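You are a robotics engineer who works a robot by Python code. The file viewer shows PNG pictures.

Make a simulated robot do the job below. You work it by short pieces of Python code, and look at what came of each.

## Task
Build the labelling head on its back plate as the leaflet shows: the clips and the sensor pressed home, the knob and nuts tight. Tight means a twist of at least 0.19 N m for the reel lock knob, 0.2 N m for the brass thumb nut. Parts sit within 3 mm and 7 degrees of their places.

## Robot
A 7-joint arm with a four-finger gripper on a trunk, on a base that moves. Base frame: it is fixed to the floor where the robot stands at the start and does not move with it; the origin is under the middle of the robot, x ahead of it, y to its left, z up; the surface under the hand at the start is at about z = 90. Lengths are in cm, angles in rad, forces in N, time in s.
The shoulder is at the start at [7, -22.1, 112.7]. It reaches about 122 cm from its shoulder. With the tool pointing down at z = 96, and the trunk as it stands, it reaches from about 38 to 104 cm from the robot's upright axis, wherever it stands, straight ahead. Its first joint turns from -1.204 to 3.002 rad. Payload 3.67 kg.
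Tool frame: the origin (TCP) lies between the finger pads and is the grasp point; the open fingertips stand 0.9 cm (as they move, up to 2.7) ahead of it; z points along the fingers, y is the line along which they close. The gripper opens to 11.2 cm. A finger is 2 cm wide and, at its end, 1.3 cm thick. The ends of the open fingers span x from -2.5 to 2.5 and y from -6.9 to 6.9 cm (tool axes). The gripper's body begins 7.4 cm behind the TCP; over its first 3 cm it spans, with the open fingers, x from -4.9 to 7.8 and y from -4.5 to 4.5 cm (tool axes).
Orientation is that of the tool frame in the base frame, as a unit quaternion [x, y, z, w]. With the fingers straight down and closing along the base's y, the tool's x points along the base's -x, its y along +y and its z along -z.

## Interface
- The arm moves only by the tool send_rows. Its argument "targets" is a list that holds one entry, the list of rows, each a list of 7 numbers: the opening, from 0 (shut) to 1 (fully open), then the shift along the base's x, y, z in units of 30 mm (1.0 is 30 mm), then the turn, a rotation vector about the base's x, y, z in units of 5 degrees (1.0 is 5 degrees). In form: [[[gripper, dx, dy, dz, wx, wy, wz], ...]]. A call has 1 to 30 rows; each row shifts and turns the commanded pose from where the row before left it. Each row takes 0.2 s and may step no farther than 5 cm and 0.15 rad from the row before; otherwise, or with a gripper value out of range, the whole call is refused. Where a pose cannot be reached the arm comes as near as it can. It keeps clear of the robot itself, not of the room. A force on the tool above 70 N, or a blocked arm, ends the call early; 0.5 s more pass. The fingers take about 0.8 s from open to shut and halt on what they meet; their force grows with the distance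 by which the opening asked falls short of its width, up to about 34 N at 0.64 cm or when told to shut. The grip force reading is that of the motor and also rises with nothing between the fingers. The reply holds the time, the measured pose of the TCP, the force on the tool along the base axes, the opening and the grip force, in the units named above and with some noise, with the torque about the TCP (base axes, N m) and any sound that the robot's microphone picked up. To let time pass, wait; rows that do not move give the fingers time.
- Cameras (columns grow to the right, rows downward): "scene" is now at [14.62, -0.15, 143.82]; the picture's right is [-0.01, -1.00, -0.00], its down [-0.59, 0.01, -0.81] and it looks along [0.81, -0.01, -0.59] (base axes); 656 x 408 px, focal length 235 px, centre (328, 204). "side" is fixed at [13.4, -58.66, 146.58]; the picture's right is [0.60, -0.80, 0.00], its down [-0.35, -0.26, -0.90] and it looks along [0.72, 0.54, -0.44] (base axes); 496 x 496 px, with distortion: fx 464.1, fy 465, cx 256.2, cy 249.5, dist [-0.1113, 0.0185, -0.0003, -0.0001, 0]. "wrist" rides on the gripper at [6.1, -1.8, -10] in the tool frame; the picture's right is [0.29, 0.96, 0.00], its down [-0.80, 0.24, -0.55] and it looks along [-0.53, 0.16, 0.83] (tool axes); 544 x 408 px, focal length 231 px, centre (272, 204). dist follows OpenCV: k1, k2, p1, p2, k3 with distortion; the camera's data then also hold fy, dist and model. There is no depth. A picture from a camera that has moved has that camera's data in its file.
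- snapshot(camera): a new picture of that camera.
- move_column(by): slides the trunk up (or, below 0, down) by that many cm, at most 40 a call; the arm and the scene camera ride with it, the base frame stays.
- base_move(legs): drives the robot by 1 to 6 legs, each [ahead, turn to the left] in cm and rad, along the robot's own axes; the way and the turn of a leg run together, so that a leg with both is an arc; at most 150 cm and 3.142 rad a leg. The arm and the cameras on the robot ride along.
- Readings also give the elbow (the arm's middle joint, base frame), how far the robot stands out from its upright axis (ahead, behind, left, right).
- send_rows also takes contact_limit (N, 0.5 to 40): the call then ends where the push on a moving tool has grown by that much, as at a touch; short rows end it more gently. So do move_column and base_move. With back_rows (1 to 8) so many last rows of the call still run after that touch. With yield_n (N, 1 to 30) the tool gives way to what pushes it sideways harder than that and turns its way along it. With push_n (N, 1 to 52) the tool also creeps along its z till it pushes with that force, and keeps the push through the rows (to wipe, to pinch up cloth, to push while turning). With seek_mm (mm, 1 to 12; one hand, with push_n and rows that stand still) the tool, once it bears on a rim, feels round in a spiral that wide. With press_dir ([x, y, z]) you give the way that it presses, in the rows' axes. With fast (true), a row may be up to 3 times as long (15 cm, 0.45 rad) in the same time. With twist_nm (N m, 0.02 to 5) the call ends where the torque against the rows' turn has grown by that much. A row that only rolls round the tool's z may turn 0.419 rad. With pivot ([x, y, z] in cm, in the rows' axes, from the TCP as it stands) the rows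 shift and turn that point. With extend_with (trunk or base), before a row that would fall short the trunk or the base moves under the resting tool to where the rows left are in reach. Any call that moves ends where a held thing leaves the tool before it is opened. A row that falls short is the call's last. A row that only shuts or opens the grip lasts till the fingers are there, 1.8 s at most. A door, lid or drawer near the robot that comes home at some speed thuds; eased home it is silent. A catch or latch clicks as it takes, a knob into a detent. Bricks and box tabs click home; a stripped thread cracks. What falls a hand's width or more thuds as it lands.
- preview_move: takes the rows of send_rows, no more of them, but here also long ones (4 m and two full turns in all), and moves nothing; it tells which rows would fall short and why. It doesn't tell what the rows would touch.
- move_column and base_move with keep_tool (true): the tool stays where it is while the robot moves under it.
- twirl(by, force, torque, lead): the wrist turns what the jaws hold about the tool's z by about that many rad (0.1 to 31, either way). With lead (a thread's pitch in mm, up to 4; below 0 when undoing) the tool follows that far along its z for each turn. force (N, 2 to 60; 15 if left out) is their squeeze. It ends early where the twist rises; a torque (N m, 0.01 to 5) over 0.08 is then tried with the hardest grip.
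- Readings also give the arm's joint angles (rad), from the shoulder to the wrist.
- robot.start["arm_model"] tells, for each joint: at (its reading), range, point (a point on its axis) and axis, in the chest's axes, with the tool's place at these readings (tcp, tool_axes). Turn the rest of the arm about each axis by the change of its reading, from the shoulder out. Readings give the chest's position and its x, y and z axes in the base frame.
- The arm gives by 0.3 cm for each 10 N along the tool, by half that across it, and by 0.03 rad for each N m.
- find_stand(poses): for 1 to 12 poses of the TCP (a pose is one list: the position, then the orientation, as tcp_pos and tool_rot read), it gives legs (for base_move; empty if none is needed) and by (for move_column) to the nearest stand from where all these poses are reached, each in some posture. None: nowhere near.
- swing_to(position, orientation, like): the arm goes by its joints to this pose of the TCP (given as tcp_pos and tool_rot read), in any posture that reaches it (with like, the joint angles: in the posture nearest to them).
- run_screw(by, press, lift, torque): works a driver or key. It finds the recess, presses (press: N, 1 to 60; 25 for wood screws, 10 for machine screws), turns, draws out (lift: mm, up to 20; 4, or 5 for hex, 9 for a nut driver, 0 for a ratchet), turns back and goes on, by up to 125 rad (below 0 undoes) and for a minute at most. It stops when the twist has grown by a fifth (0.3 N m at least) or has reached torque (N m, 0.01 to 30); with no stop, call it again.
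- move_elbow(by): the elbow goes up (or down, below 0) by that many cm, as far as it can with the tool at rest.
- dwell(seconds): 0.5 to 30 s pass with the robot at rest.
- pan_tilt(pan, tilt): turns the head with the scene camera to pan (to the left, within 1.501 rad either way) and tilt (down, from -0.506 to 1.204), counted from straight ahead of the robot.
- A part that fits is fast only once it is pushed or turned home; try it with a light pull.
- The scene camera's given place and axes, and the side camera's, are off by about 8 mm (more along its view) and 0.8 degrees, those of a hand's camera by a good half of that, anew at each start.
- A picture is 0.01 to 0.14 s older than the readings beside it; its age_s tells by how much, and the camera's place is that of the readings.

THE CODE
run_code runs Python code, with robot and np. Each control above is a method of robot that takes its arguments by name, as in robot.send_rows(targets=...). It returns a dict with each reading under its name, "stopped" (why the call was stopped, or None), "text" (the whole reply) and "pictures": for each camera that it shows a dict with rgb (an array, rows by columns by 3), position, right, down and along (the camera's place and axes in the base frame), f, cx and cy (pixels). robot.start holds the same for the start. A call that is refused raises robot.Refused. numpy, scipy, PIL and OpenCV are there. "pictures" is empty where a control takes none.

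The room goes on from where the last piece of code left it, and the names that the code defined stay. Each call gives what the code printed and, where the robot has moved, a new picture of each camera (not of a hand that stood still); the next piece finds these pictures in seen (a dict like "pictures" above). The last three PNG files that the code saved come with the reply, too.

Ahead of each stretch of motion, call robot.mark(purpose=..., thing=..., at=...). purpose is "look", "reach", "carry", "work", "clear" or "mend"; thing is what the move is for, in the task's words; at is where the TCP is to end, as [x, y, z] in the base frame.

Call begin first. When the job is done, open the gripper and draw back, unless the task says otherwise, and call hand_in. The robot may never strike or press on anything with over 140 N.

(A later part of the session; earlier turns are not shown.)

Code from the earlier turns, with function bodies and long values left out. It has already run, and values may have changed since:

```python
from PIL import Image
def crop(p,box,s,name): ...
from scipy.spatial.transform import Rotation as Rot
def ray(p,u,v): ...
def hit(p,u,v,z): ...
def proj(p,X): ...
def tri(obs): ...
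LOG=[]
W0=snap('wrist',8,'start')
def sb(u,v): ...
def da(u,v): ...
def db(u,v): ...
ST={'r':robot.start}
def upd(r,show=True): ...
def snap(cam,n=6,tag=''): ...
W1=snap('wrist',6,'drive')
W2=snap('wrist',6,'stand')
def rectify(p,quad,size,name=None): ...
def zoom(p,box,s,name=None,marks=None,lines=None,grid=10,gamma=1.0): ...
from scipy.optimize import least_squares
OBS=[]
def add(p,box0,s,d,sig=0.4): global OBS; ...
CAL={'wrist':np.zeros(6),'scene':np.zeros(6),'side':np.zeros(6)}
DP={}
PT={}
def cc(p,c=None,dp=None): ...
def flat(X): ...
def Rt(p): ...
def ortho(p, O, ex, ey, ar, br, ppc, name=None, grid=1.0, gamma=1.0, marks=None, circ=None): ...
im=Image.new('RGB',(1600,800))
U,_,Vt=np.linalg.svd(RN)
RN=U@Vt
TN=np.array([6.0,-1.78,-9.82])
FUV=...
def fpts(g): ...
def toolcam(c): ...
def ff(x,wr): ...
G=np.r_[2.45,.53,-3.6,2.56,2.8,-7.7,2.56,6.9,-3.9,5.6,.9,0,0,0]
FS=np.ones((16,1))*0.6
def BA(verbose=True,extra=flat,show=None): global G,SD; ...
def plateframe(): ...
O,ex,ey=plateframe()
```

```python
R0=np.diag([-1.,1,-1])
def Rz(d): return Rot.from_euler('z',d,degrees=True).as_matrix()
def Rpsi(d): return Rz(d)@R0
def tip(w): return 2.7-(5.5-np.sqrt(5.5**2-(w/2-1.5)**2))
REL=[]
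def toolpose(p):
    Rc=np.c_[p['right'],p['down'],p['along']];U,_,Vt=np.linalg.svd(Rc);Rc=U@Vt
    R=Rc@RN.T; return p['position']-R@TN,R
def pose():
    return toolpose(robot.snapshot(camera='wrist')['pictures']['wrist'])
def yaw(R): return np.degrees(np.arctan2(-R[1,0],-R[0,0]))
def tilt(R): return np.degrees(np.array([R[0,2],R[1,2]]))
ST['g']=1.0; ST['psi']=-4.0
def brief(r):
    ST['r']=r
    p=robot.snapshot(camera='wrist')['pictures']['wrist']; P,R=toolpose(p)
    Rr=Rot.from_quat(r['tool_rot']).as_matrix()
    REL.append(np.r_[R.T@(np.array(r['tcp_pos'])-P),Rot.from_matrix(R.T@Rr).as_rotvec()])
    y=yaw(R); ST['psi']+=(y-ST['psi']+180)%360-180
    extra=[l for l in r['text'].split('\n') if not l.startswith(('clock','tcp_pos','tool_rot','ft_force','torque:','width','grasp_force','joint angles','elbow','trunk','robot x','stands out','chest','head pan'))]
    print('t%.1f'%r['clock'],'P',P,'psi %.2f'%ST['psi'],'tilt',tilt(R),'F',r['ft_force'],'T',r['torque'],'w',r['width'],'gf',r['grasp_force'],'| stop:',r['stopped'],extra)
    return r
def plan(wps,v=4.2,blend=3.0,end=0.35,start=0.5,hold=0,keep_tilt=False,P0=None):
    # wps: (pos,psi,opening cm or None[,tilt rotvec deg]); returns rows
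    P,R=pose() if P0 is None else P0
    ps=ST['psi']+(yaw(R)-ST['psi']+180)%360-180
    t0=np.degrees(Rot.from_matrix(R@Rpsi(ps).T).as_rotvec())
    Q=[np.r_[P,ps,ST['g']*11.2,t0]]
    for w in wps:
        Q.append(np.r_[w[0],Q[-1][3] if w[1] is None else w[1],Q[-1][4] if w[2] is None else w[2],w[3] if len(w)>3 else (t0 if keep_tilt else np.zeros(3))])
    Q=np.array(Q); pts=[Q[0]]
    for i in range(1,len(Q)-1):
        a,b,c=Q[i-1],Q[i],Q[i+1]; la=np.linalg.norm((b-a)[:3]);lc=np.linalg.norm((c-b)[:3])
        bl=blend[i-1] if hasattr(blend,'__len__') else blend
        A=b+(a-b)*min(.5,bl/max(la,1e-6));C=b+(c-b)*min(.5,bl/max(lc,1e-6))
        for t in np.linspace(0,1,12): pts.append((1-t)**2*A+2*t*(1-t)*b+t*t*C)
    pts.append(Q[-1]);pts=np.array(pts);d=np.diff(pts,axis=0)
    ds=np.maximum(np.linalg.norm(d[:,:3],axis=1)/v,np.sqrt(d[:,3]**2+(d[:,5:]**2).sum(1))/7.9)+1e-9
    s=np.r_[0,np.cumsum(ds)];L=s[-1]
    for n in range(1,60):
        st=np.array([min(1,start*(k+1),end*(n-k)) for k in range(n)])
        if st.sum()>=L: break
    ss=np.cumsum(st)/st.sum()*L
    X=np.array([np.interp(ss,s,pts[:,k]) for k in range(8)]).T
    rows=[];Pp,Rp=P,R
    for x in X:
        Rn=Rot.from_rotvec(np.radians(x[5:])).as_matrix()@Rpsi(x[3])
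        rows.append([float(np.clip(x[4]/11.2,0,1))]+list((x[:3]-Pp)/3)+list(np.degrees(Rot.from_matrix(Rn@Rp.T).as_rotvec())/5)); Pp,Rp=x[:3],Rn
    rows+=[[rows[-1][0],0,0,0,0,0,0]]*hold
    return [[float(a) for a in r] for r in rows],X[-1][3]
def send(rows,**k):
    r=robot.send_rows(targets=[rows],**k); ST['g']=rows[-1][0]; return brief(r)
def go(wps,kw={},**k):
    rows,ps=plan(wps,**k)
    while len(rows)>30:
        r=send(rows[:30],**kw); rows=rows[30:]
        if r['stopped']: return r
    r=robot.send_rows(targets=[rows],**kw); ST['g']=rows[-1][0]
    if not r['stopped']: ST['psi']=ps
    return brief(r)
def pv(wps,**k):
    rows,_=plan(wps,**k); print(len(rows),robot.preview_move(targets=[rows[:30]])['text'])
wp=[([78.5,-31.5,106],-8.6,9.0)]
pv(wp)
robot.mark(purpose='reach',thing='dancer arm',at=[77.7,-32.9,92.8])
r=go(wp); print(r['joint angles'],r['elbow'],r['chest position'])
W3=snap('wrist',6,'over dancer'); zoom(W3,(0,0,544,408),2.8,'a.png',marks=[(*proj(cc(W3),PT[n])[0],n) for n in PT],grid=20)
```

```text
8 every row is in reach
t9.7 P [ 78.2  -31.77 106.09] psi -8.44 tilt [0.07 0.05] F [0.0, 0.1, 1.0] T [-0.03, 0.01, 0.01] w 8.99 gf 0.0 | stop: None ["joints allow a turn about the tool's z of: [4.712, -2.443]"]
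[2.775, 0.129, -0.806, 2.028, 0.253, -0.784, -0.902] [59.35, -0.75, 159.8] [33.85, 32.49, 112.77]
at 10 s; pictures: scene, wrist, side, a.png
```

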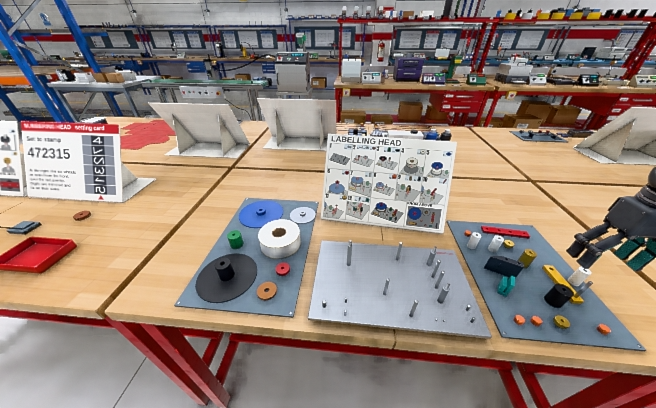

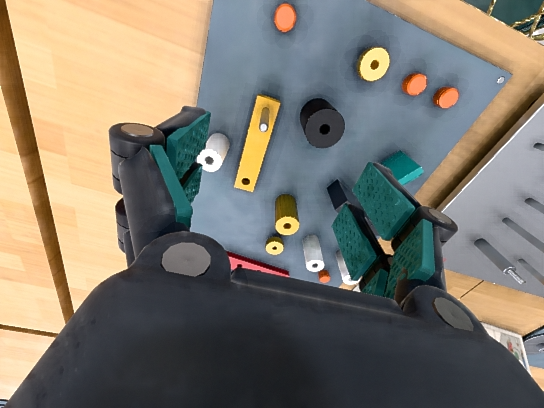

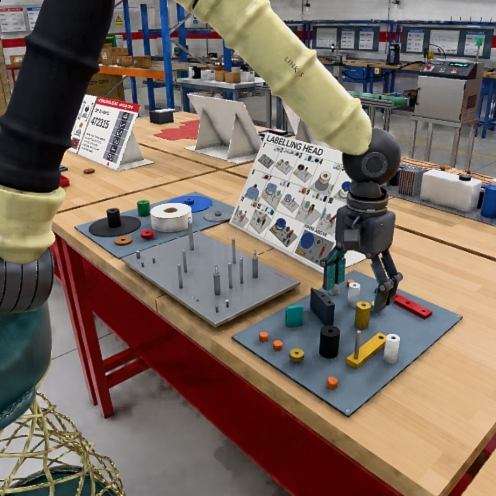

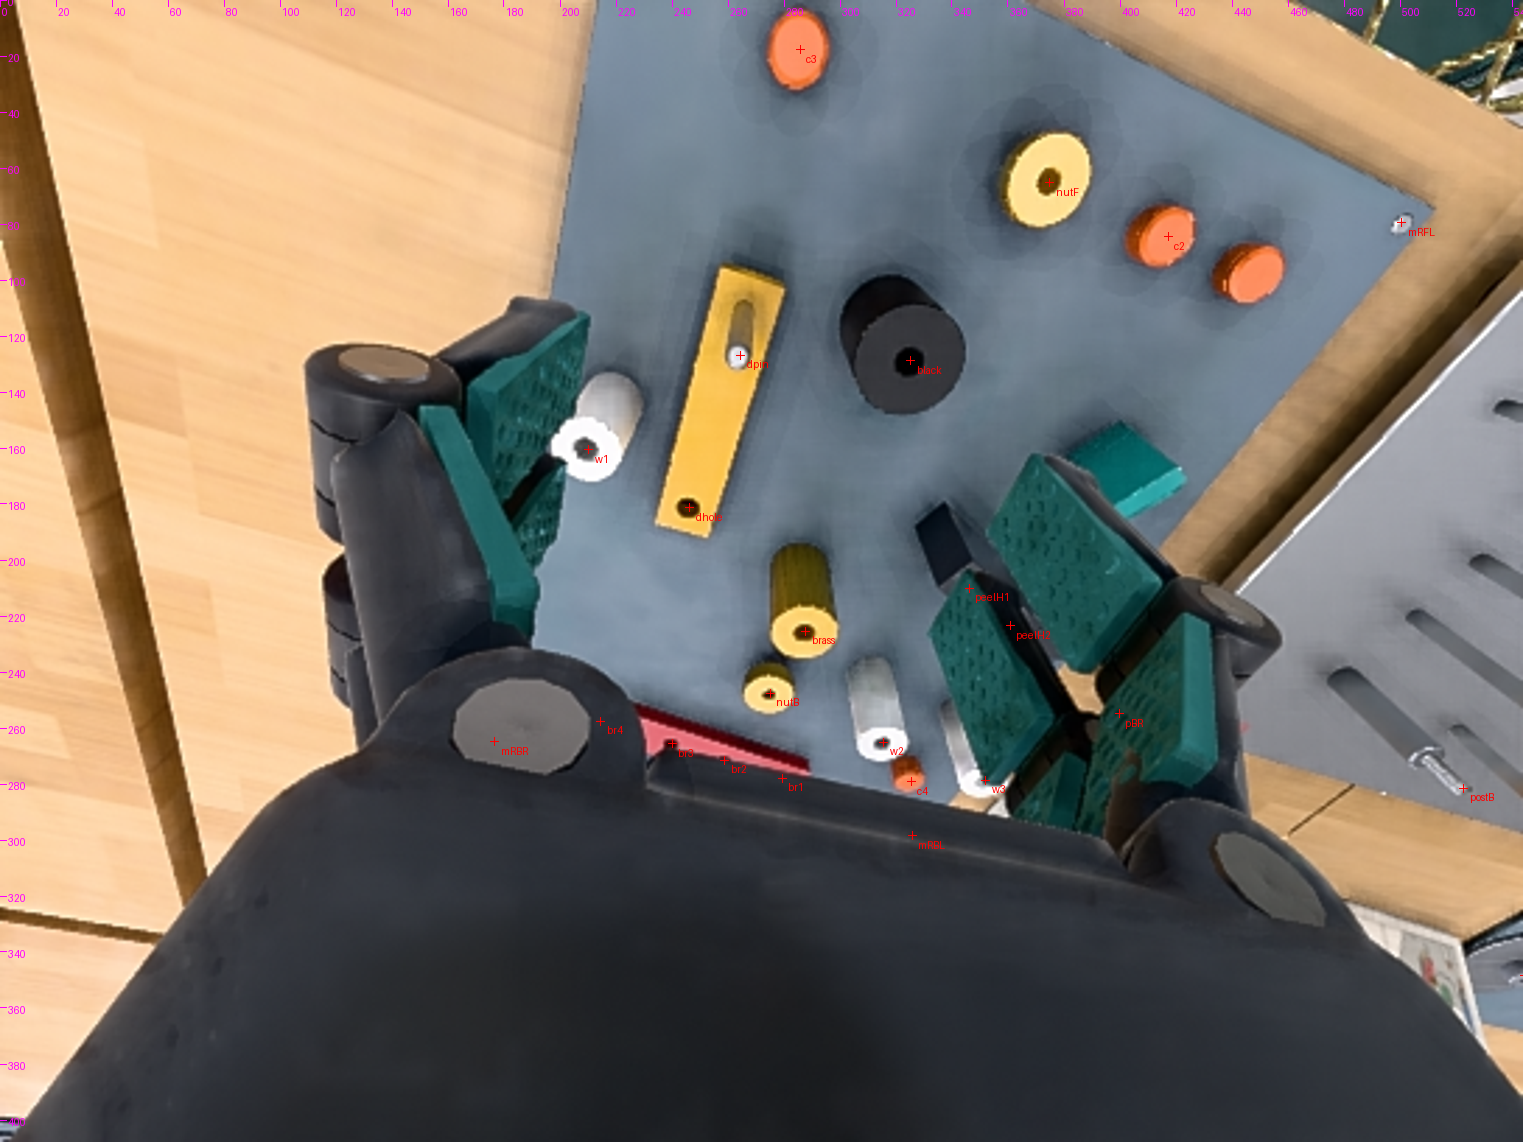

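```python
from scipy.ndimage import map_coordinates, gaussian_filter1d
def samp(p,uv):
    a=p['rgb'].astype(np.float32)
    return np.stack([map_coordinates(a[...,c],[uv[...,1]-.5,uv[...,0]-.5],order=1,mode='nearest') for c in range(3)],-1)
def fitc(p,C,r,tol=None,arc=None,pol=0,fixr=False,it=3,n=48,q=None):
    q=cc(p) if q is None else q; C=np.array(C,float); r0=r
    th=np.radians(np.linspace(0,360,n,endpoint=False) if arc is None else np.linspace(arc[0],arc[1],n))
    dirs=np.c_[np.cos(th),np.sin(th),0*th]
    ppc=p['f']/((C-q['position'])@q['along'])
    tol=tol or max(2.5/ppc,0.1); 
    for k in range(it):
        t=min(tol*(1 if k==0 else 0.7),r*0.9)
        rr=np.linspace(r-t,r+t,41); X=C+dirs[:,None]*rr[None,:,None]
        uv=proj(q,X.reshape(-1,3)).reshape(n,41,2); v=samp(p,uv)
        step=np.linalg.norm(uv[:,1]-uv[:,0],axis=-1).mean()
        g=gaussian_filter1d(v,0.6/step,axis=1,order=1,mode='nearest')
        m=np.linalg.norm(g,axis=-1) if pol==0 else np.maximum(pol*g.sum(-1),0)
        j=m[:,1:-1].argmax(1)+1; i=np.arange(n)
        a,b,c=m[i,j-1],m[i,j],m[i,j+1]; off=np.clip(0.5*(a-c)/np.minimum(a-2*b+c,-1e-9),-1,1)
        re=rr[j]+off*(rr[1]-rr[0]); E=C+dirs*re[:,None]
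        ins=(uv[:,20,0]>1)&(uv[:,20,0]<p['rgb'].shape[1]-1)&(uv[:,20,1]>1)&(uv[:,20,1]<p['rgb'].shape[0]-1)
        w=np.minimum(b/np.percentile(b,60),1)*(j>1)*(j<39)*ins
        s=least_squares(lambda x:w*(np.linalg.norm(E[:,:2]-x[:2],axis=1)-(r0 if fixr else x[2]))*ppc,np.r_[C[:2],r],loss='cauchy',f_scale=0.3)
        C[:2]=s.x[:2]; r=r0 if fixr else s.x[2]
    return C,r,np.median(np.abs(s.fun)),proj(q,E[w>.3])
RAD=dict(dhole=.5,dpin=.33,w1=.42,w2=.42,w3=.42,black=.42,brass=.42,nutF=.35,nutB=.35,c1=.8,c2=.8,c3=.8,c4=.8)
def auto(p,spec,name='a.png',sig=0.3,commit=True,gamma=0.8):
    tiles=[];q=cc(p);out={}
    for n,sp in spec.items():
        sp=dict(sp) if isinstance(sp,dict) else dict(r=sp)
        C0=np.array(sp.pop('C',PT.get(n))); r=sp.pop('r'); sg=sp.pop('sig',sig)
        if 'uv' in sp: C0=hit(q,*sp.pop('uv'),C0[2])
        C,rr,e,E=fitc(p,C0,r,**sp); u=proj(q,C)[0]; out[n]=(C,rr)
        print('%s C'%n,C,'r %.3f'%rr,'e %.2f'%e,'d',(C-PT[n])[:2] if n in PT else '')
        if commit: add(p,(0,0),1,{n:u},sg)
        th=np.linspace(0,6.284,40);L=proj(q,C+rr*np.c_[np.cos(th),np.sin(th),0*th]); h=int(max(np.abs(L-u).max()*1.3+3,10))
        box=(int(u[0])-h,int(u[1])-h,int(u[0])+h,int(u[1])+h)
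        t=zoom(p,box,300/(2*h),marks=[(*u,n)],lines=[L],grid=0,gamma=gamma); tiles.append(t)
    im=Image.new('RGB',(300*min(5,len(tiles)),300*((len(tiles)+4)//5)))
    for k,t in enumerate(tiles): im.paste(t,(300*(k%5),300*(k//5)))
    im.save(name); return out
PT['c1']=hit(cc(W3),447,97,91.3)
o=auto(W3,dict(dhole=dict(r=.5,pol=1),dpin=dict(r=.33,pol=-1),w1=dict(r=.42,pol=1),w2=dict(r=.42,pol=1),black=dict(r=.42,pol=1),brass=dict(r=.42,pol=1),nutF=dict(r=.35,pol=1),nutB=dict(r=.33,pol=1),c1=.8,c2=.8,c3=.8,mRFL=dict(r=.3,pol=-1,sig=.6)))
o=auto(W3,dict(w1=dict(r=1.2,pol=-1),black=1.65,brass=dict(r=1.4,pol=-1),nutF=dict(r=1.2,pol=-1)),'b.png',commit=False)
BA(show=W3['id'])
for n in 'dhole dpin w1 black brass mRFL pFL piv'.split(): print(n,PT[n],SD[n])
ortho(W3,[0,0,PT['dhole'][2]],[0,-1,0],[-1,0,0],(24,42),(-90,-72),60,'c.png')
```

```text
dhole C [ 85.75 -34.16  91.17] r 0.494 e 0.07 d [ 0.04 -0.06]
dpin C [ 77.35 -32.89  96.95] r 0.265 e 0.11 d [ 0.04 -0.07]
w1 C [ 81.92 -37.73  94.91] r 0.418 e 0.12 d [ 0.01 -0.09]
w2 C [ 94.96 -23.67  94.91] r 0.381 e 0.14 d [ 0.14 -0.04]
black C [ 77.25 -27.4   94.95] r 0.468 e 0.08 d [ 0.06 -0.03]
brass C [ 88.85 -28.62  94.91] r 0.448 e 0.09 d [ 0.11 -0.04]
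nutF C [ 71.78 -23.69  91.69] r 0.373 e 0.12 d [-0.02 -0.02]
nutB C [ 95.76 -28.99  91.69] r 0.315 e 0.08 d [ 0.14 -0.03]
c1 C [ 73.36 -15.22  91.3 ] r 0.893 e 0.14 d [0.1  0.25]
c2 C [ 72.73 -18.91  91.31] r 0.900 e 0.13 d [ 0.04 -0.01]
c3 C [ 69.71 -32.29  91.31] r 0.902 e 0.15 d [ 0.03 -0.05]
mRFL C [ 71.11 -10.05  89.91] r 0.286 e 0.10 d [0.07 0.06]
w1 C [ 81.94 -37.7   94.91] r 1.199 e 0.17 d [ 0.03 -0.06]
black C [ 77.25 -27.39  94.95] r 1.777 e 0.16 d [ 0.06 -0.02]
brass C [ 88.86 -28.63  94.91] r 1.393 e 0.10 d [ 0.13 -0.05]
nutF C [ 71.78 -23.7   91.69] r 1.288 e 0.08 d [-0.02 -0.03]
wrist [-0.45  0.23 -0.47] [-0.02 -0.07 -0.43] sd [0.06 0.13 0.21] [0.11 0.11 0.06]
G [ 2.47  0.52 -3.63  2.6   2.77 -7.68  2.59  6.87 -3.88  5.59  0.9   0.02  0.02  0.13] sd [0.06 0.06 0.22]
7 wrist over dancer n 12 rms 0.09 dp [-0.    0.01 -0.01] [0.   0.01 0.01] []
dhole [ 85.67 -34.33  91.53] [0.11 0.08 0.25]
dpin [ 77.28 -33.06  97.33] [0.09 0.07 0.25]
w1 [ 81.84 -37.88  95.3 ] [0.1  0.08 0.25]
black [ 77.18 -27.59  95.33] [0.09 0.07 0.25]
brass [ 88.72 -28.81  95.29] [0.1  0.07 0.25]
mRFL [ 71.04 -10.31  90.29] [0.09 0.09 0.25]
pFL [77.52 32.98 92.  ] [0.15 0.15 0.26]
piv [80.17 29.11 94.01] [0.17 0.15 0.3 ]
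at 10 s; pictures: a.png, b.png, c.png
```

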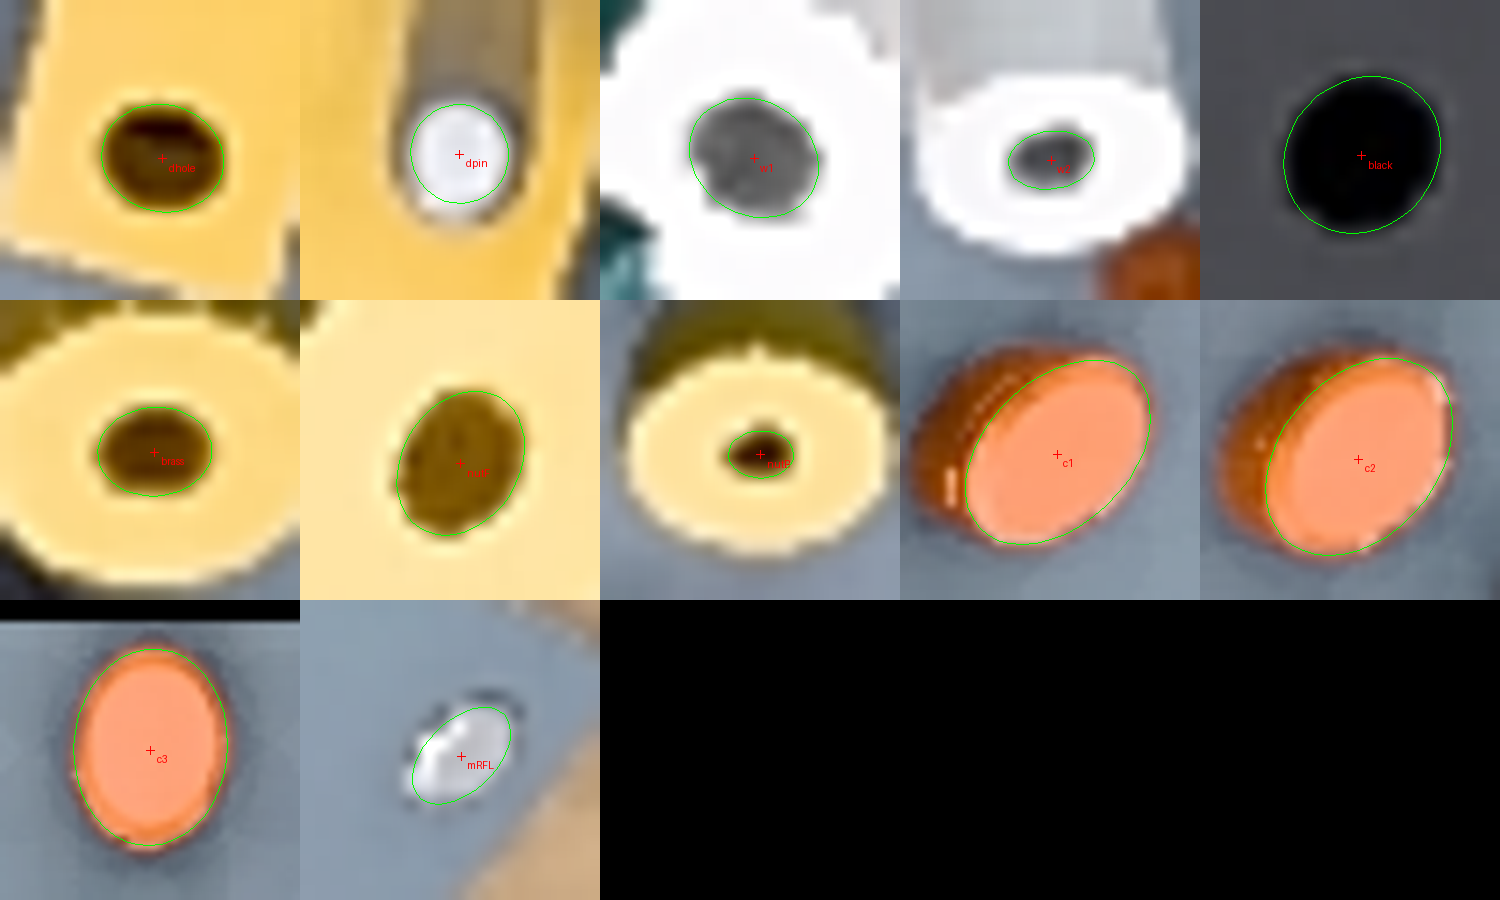

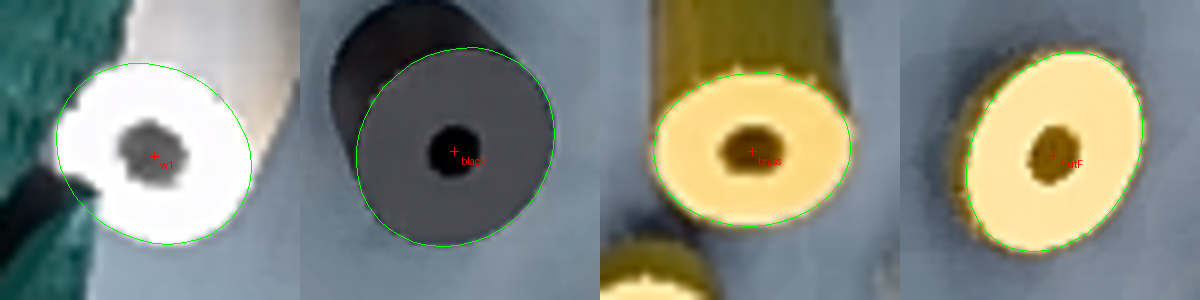

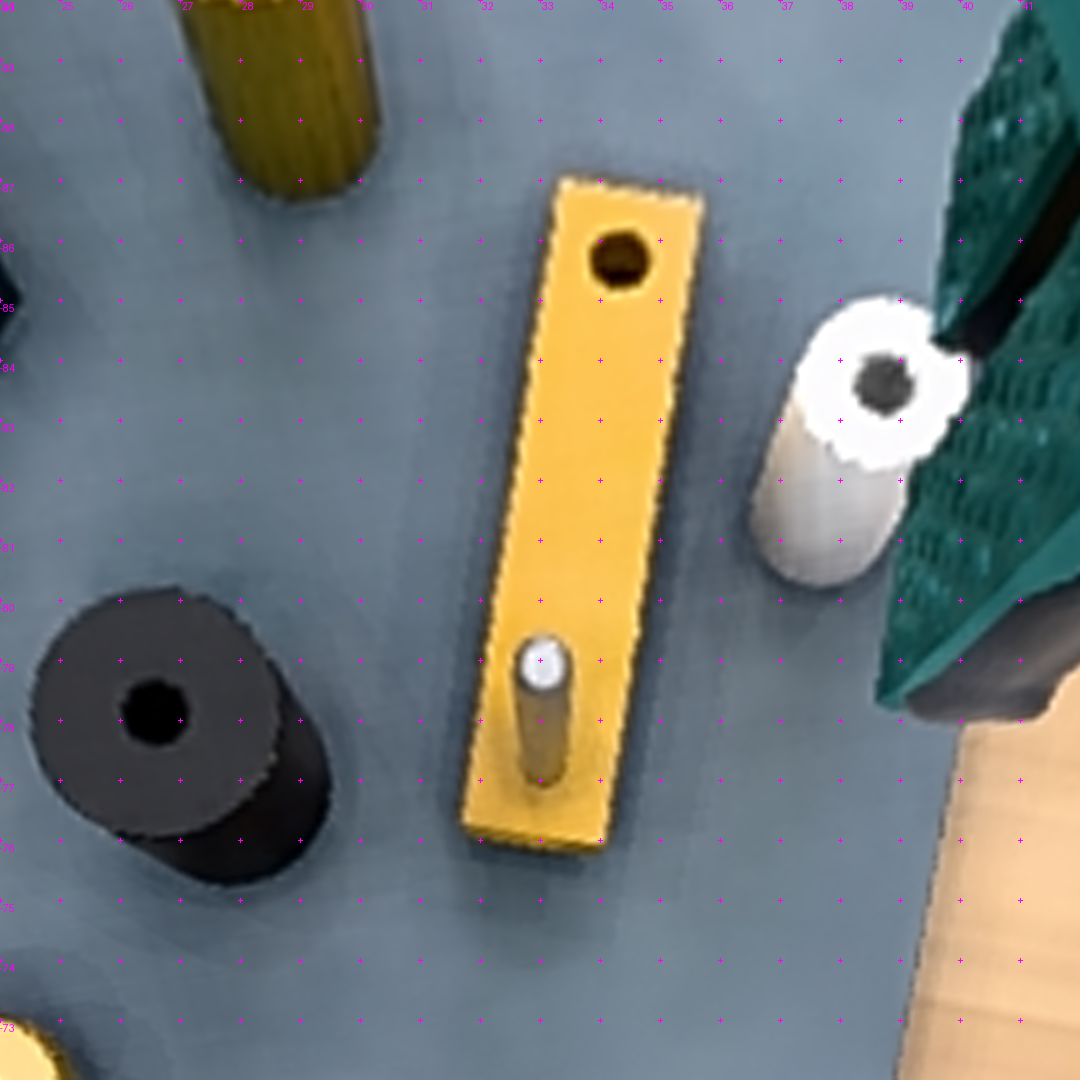

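```python
def fpose(p):
    P,R=toolpose(p); return P+R@G[11:],R
def pose():
    return fpose(robot.snapshot(camera='wrist')['pictures']['wrist'])
def brief(r):
    ST['r']=r
    p=robot.snapshot(camera='wrist')['pictures']['wrist']; P,R=toolpose(p)
    Rr=Rot.from_quat(r['tool_rot']).as_matrix()
    REL.append(np.r_[R.T@(np.array(r['tcp_pos'])-P),Rot.from_matrix(R.T@Rr).as_rotvec()])
    P,R=fpose(p)
    y=yaw(R); ST['psi']+=(y-ST['psi']+180)%360-180
    extra=[l for l in r['text'].split('\n') if not l.startswith(('clock','tcp_pos','tool_rot','ft_force','torque:','width','grasp_force','joint angles','elbow','trunk','robot x','stands out','chest','head pan','joints allow'))]
    print('t%.1f'%r['clock'],'P',P,'psi %.2f'%ST['psi'],'tilt',tilt(R),'F',r['ft_force'],'T',r['torque'],'w',r['width'],'gf',r['grasp_force'],'j7 %.2f'%r['joint angles'][6],'| stop:',r['stopped'],extra)
    return r
def marks(p,names=None):
    q=cc(p); return [(*proj(q,PT[n])[0],n) for n in (names or PT) if (PT[n]-q['position'])@q['along']>1]
u=PT['dpin']-PT['dhole'];u[2]=0;print(np.linalg.norm(u));u/=np.linalg.norm(u);psi=np.degrees(np.arctan2(-u[1],-u[0]));print(psi)
lat=np.array([u[1],-u[0],0]); print(lat)
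g0=PT['dhole']+8.2*u; g1=g0-0.12*lat; print(g0,g1)
r=go([([g1[0],g1[1],101],psi,3.1),([g1[0],g1[1],98.7],psi,3.1)],v=2.5,hold=1)
W4=snap('wrist',6,'pre dancer'); zoom(W4,(0,0,544,310),2.8,'a.png',marks=marks(W4),grid=20)
```

```text
8.487163385821205
-8.608512221817348
[0.15 0.99 0.  ]
[ 77.56 -33.1   91.53] [ 77.55 -33.22  91.53]
t11.4 P [ 77.85 -33.09  98.57] psi -8.92 tilt [-0.03  0.3 ] F [0.2, 0.1, 0.3] T [-0.01, 0.04, 0.03] w 3.07 gf 0.0 j7 -0.93 | stop: None []
at 11 s; pictures: scene, wrist, side, a.png
```

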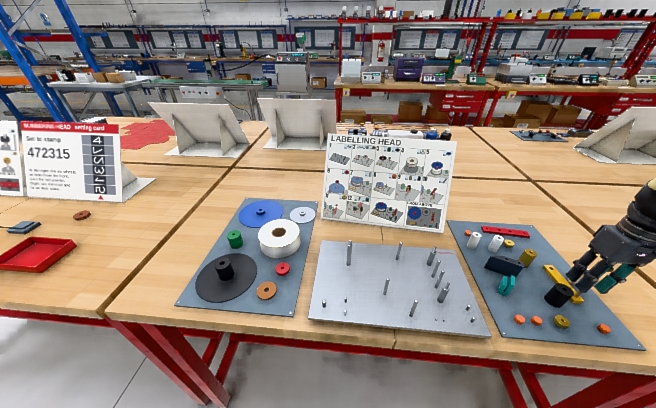

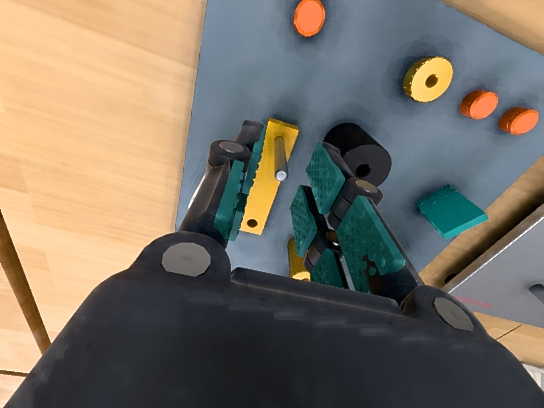

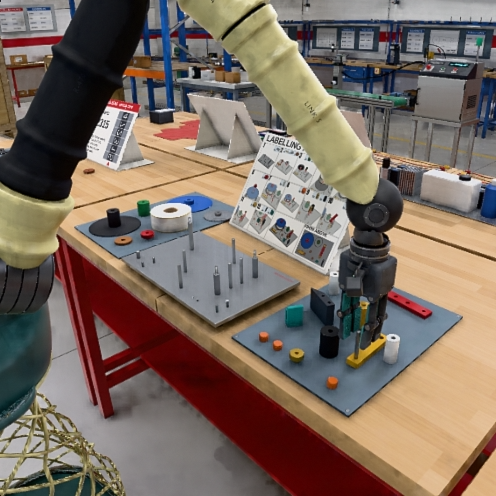

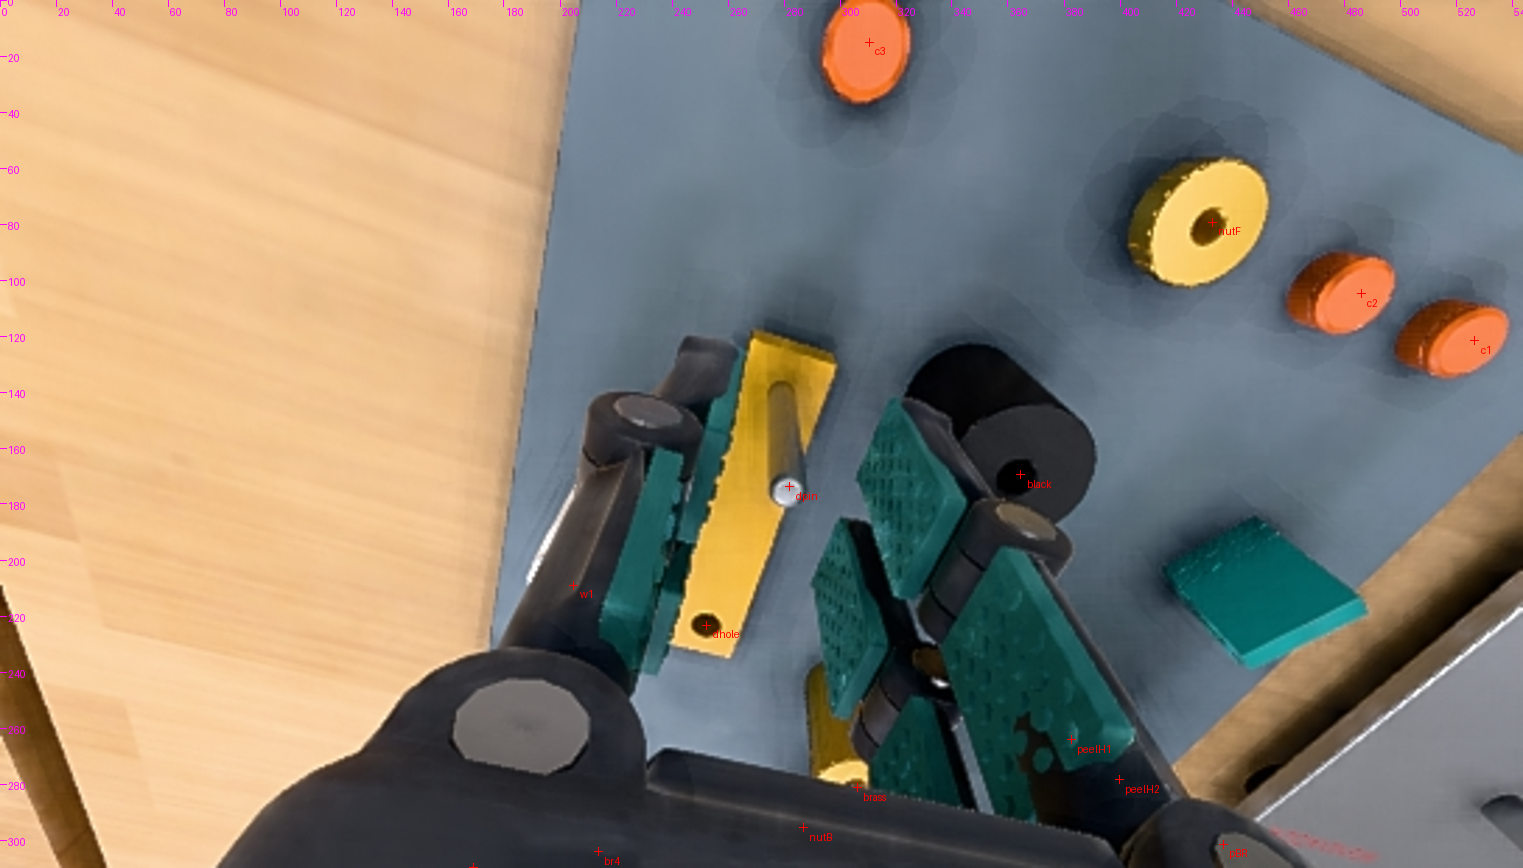

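```python
print(fpose(W3)[0],yaw(fpose(W3)[1]),fpose(W4)[0],yaw(fpose(W4)[1]))
for i in range(4):
    P,R=pose();print(P,yaw(R),tilt(R))
W4b=snap('wrist',6,'pre dancer')
print(np.abs(W4b['rgb'].astype(float)-W4['rgb']).mean())
o=auto(W4b,dict(dhole=dict(r=.5,pol=1),dpin=dict(r=.27,pol=-1),black=dict(r=.45,pol=1,arc=(100,350)),nutF=dict(r=.36,pol=1),c1=.88,c2=.88,c3=.88))
BA(show=W3['id'])
for n in 'dhole dpin w1 black brass mRFL pFL piv'.split(): print(n,PT[n],SD[n])
print(np.array(REL))
```

```text
[ 78.19 -31.75 105.95] -8.438766716663244 [ 77.85 -33.09  98.57] -8.917534959260912
[ 77.85 -33.09  98.57] -8.917534959260884 [-0.03  0.3 ]
[ 77.85 -33.09  98.57] -8.917534959260884 [-0.03  0.3 ]
[ 77.85 -33.09  98.57] -8.917534959260884 [-0.03  0.3 ]
[ 77.85 -33.09  98.57] -8.917534959260884 [-0.03  0.3 ]
2.4905054546328333
dhole C [ 85.68 -34.34  91.53] r 0.504 e 0.06 d [ 0.01 -0.01]
dpin C [ 77.4  -33.08  97.33] r 0.284 e 0.16 d [ 0.12 -0.02]
black C [ 77.26 -27.66  95.33] r 0.455 e 0.11 d [ 0.08 -0.08]
nutF C [ 71.83 -23.92  92.09] r 0.384 e 0.11 d [ 0.1  -0.03]
c1 C [ 73.4  -15.55  91.68] r 0.893 e 0.13 d [ 0.09 -0.12]
c2 C [ 72.78 -19.22  91.68] r 0.889 e 0.10 d [ 0.1  -0.11]
c3 C [ 69.76 -32.49  91.68] r 0.897 e 0.09 d [ 0.1  -0.03]
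wrist [-0.45  0.2  -0.48] [-0.18 -0.08 -0.46] sd [0.06 0.13 0.21] [0.1  0.1  0.05]
G [ 2.47  0.52 -3.62  2.61  2.78 -7.67  2.6   6.88 -3.87  5.59  0.9   0.01  0.01  0.13] sd [0.06 0.06 0.22]
7 wrist over dancer n 12 rms 0.14 dp [ 0.03  0.   -0.02] [-0.02 -0.01  0.  ] []
9 wrist pre dancer n 7 rms 0.13 dp [-0.03  0.01  0.01] [0.02 0.02 0.01] []
dhole [ 85.77 -34.35  91.47] [0.1  0.07 0.25]
dpin [ 77.35 -33.08  97.34] [0.09 0.06 0.25]
w1 [ 81.92 -37.91  95.27] [0.1  0.07 0.25]
black [ 77.25 -27.62  95.27] [0.09 0.07 0.25]
brass [ 88.81 -28.82  95.27] [0.1  0.07 0.25]
mRFL [ 71.11 -10.33  90.24] [0.09 0.09 0.25]
pFL [77.57 33.03 91.96] [0.15 0.15 0.26]
piv [80.23 29.16 93.95] [0.17 0.15 0.3 ]
[[-0.22 -0.14  0.04  0.    0.   -0.  ]
 [-0.15  0.    0.05  0.    0.    0.  ]]
at 11 s; pictures: a.png
```

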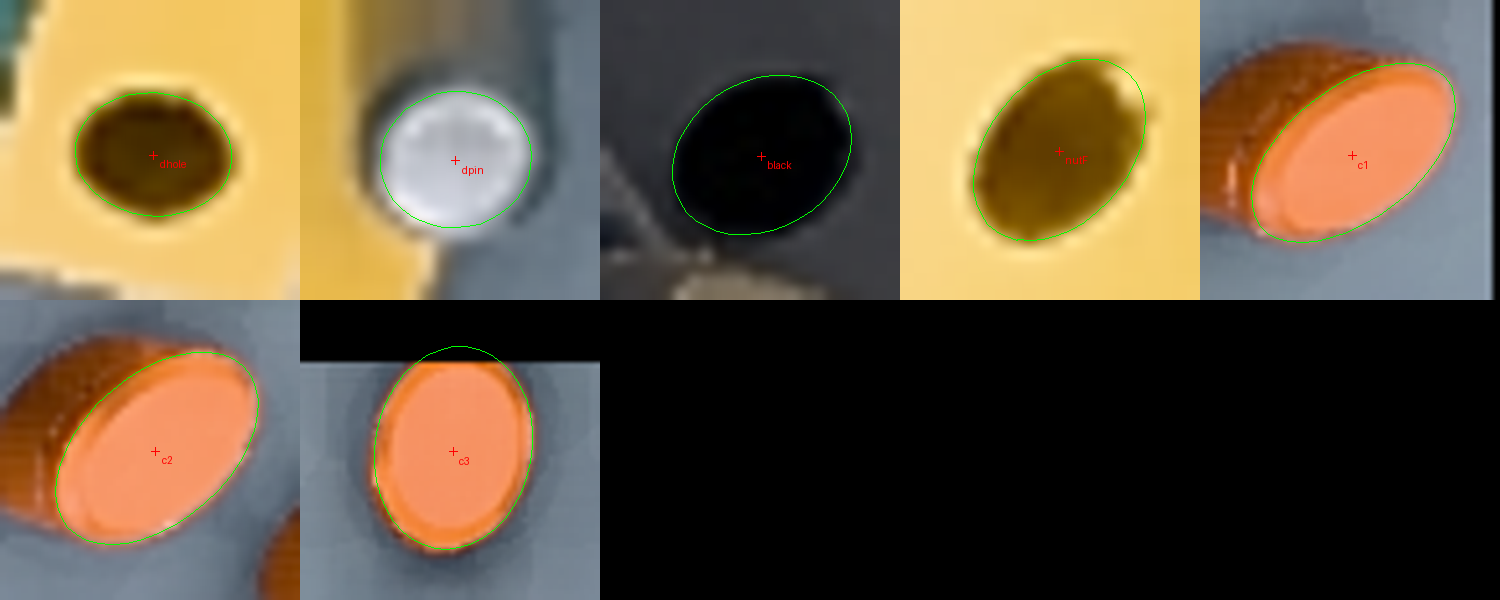

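```python
for p in LOG:
    if p['cam']!='side' and p['id']>=4: p['sp']=(0.07,0.0015)
BA()
def tpose(p):
    # finger frame from the fitted picture pose
    q=cc(p,np.zeros(6)); return fpose(q)
for p in (W2,W3,W4b):
    P,R=tpose(p); print(P,yaw(R),tilt(R),'cam-only',fpose(p)[0],'reading',p['tcp'],yaw(Rt(p)),tilt(Rt(p)))
for n in 'dhole dpin w1 black brass mRFL pFL piv'.split(): print(n,PT[n],SD[n])
```

```text
wrist [-0.46  0.22 -0.47] [-0.09 -0.05 -0.42] sd [0.07 0.13 0.21] [0.12 0.11 0.06]
G [ 2.47  0.52 -3.63  2.59  2.78 -7.67  2.59  6.88 -3.87  5.59  0.9   0.01  0.02  0.13] sd [0.06 0.06 0.22]
0 scene start n 18 rms 0.23 dp [-0.02 -0.01  0.03] [0.01 0.   0.01] []
2 wrist start n 18 rms 0.13 dp [ 0.   -0.01  0.06] [ 0.02 -0.02  0.01] []
3 wrist drive n 6 rms 0.07 dp [-0.01 -0.   -0.02] [-0.    0.01 -0.02] []
4 wrist stand n 28 rms 0.09 dp [ 0.01 -0.02  0.01] [-0.01 -0.01  0.  ] []
5 scene stand n 47 rms 0.13 dp [ 0.02 -0.   -0.01] [-0.01  0.   -0.02] []
6 side stand n 48 rms 0.17 dp [ 0. -0. -0.] [ 0.  0. -0.] []
7 wrist over dancer n 12 rms 0.10 dp [ 0.04  0.01 -0.05] [-0.02  0.03  0.03] []
9 wrist pre dancer n 7 rms 0.11 dp [-0.07  0.02  0.02] [ 0.03 -0.02  0.  ] []
[ 88.82 -15.92 125.28] -3.967114731817028 [0.09 0.01] cam-only [ 88.81 -15.9  125.27] reading [ 88.82 -15.93 125.48] -4.0130738536711315 [0.   0.11]
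[ 78.23 -31.74 105.9 ] -8.41072277089708 [0.04 0.03] cam-only [ 78.19 -31.75 105.96] reading [ 78.39 -31.94 106.05] -8.37540902456697 [0. 0.]
[ 77.78 -33.07  98.59] -8.91281433804013 [-0.01  0.32] cam-only [ 77.85 -33.09  98.57] reading [ 78.01 -33.13  98.65] -8.946699731874983 [-0.11  0.12]
dhole [ 85.71 -34.33  91.48] [0.11 0.08 0.25]
dpin [ 77.34 -33.06  97.33] [0.1  0.08 0.25]
w1 [ 81.89 -37.88  95.27] [0.11 0.08 0.25]
black [ 77.23 -27.6   95.28] [0.1  0.08 0.25]
brass [ 88.76 -28.81  95.27] [0.11 0.08 0.25]
mRFL [ 71.09 -10.32  90.26] [0.1  0.1  0.25]
pFL [77.55 33.02 91.99] [0.15 0.16 0.26]
piv [80.2  29.14 94.  ] [0.18 0.16 0.3 ]
at 11 s; pictures: none, as the robot has not moved
```

```python
def setref(p):
    ST['cmd']=tpose(p)
def go(wps,kw={},ref='cmd',**k):
    P0=ST['cmd'] if (ref=='cmd' and ST.get('cmd') is not None) else pose()
    rows,ps=plan(wps,P0=P0,**k)
    return run(rows,P0,ps,**kw)
def run(rows,P0=None,ps=None,**kw):
    if P0 is None: P0=ST['cmd'] if ST.get('cmd') is not None else pose()
    P,R=P0
    for i in range(0,len(rows),30):
        ch=rows[i:i+30]
        r=robot.send_rows(targets=[ch],**kw); ST['g']=ch[-1][0]
        if r['stopped']: break
    for x in rows: P=P+3*np.array(x[1:4]); R=Rot.from_rotvec(np.radians(5*np.array(x[4:7]))).as_matrix()@R
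    free=not r['stopped'] and not any(a in kw for a in ('push_n','yield_n'))
    ST['cmd']=(P,R) if free else None
    if free and ps is not None: ST['psi']=ps
    brief(r)
    if free: print('   cmd',P,'meas-cmd',pose()[0]-P)
    return r
def grip(w,n=1,d=(0,0,0),**kw):
    return run([[w/11.2,d[0]/3,d[1]/3,d[2]/3,0,0,0]]+[[w/11.2,0,0,0,0,0,0]]*(n-1),**kw)
setref(W4b)
u=PT['dpin']-PT['dhole'];u[2]=0;u/=np.linalg.norm(u);psi=np.degrees(np.arctan2(-u[1],-u[0]));lat=np.array([u[1],-u[0],0])
g0=PT['dhole']+8.2*u; g1=g0-0.12*lat
r=go([([g1[0],g1[1],97.3],psi,3.1),([g1[0],g1[1],93.2],psi,3.1)],v=1.2,blend=.5,kw=dict(contact_limit=8))
if not r['stopped']:
    r=grip(0,n=3,d=0.12*lat)
W5=snap('wrist',6,'dancer held'); zoom(W5,(100,0,544,310),3.4,'a.png',marks=marks(W5),grid=20)
D5=snap('side',4); zoom(D5,(310,290,420,400),9,'b.png')
```

```text
t14.1 P [ 77.7  -33.31  93.16] psi -8.41 tilt [-0.04 -0.23] F [-0.7, -0.6, 2.4] T [0.02, 0.0, -0.01] w 3.07 gf 0.1 j7 -0.94 | stop: None []
   cmd [ 77.59 -33.22  93.2 ] meas-cmd [ 0.11 -0.09 -0.04]
t14.9 P [ 77.66 -33.14  93.27] psi -8.53 tilt [ 0.05 -0.09] F [0.1, -0.4, 1.4] T [0.02, -0.02, -0.02] w 2.4 gf 34.4 j7 -0.94 | stop: None ['mean force: [-0.3, -0.77, 2.14]']
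   cmd [ 77.61 -33.11  93.2 ] meas-cmd [ 0.05 -0.03  0.07]
at 15 s; pictures: scene, wrist, side, a.png, b.png
```

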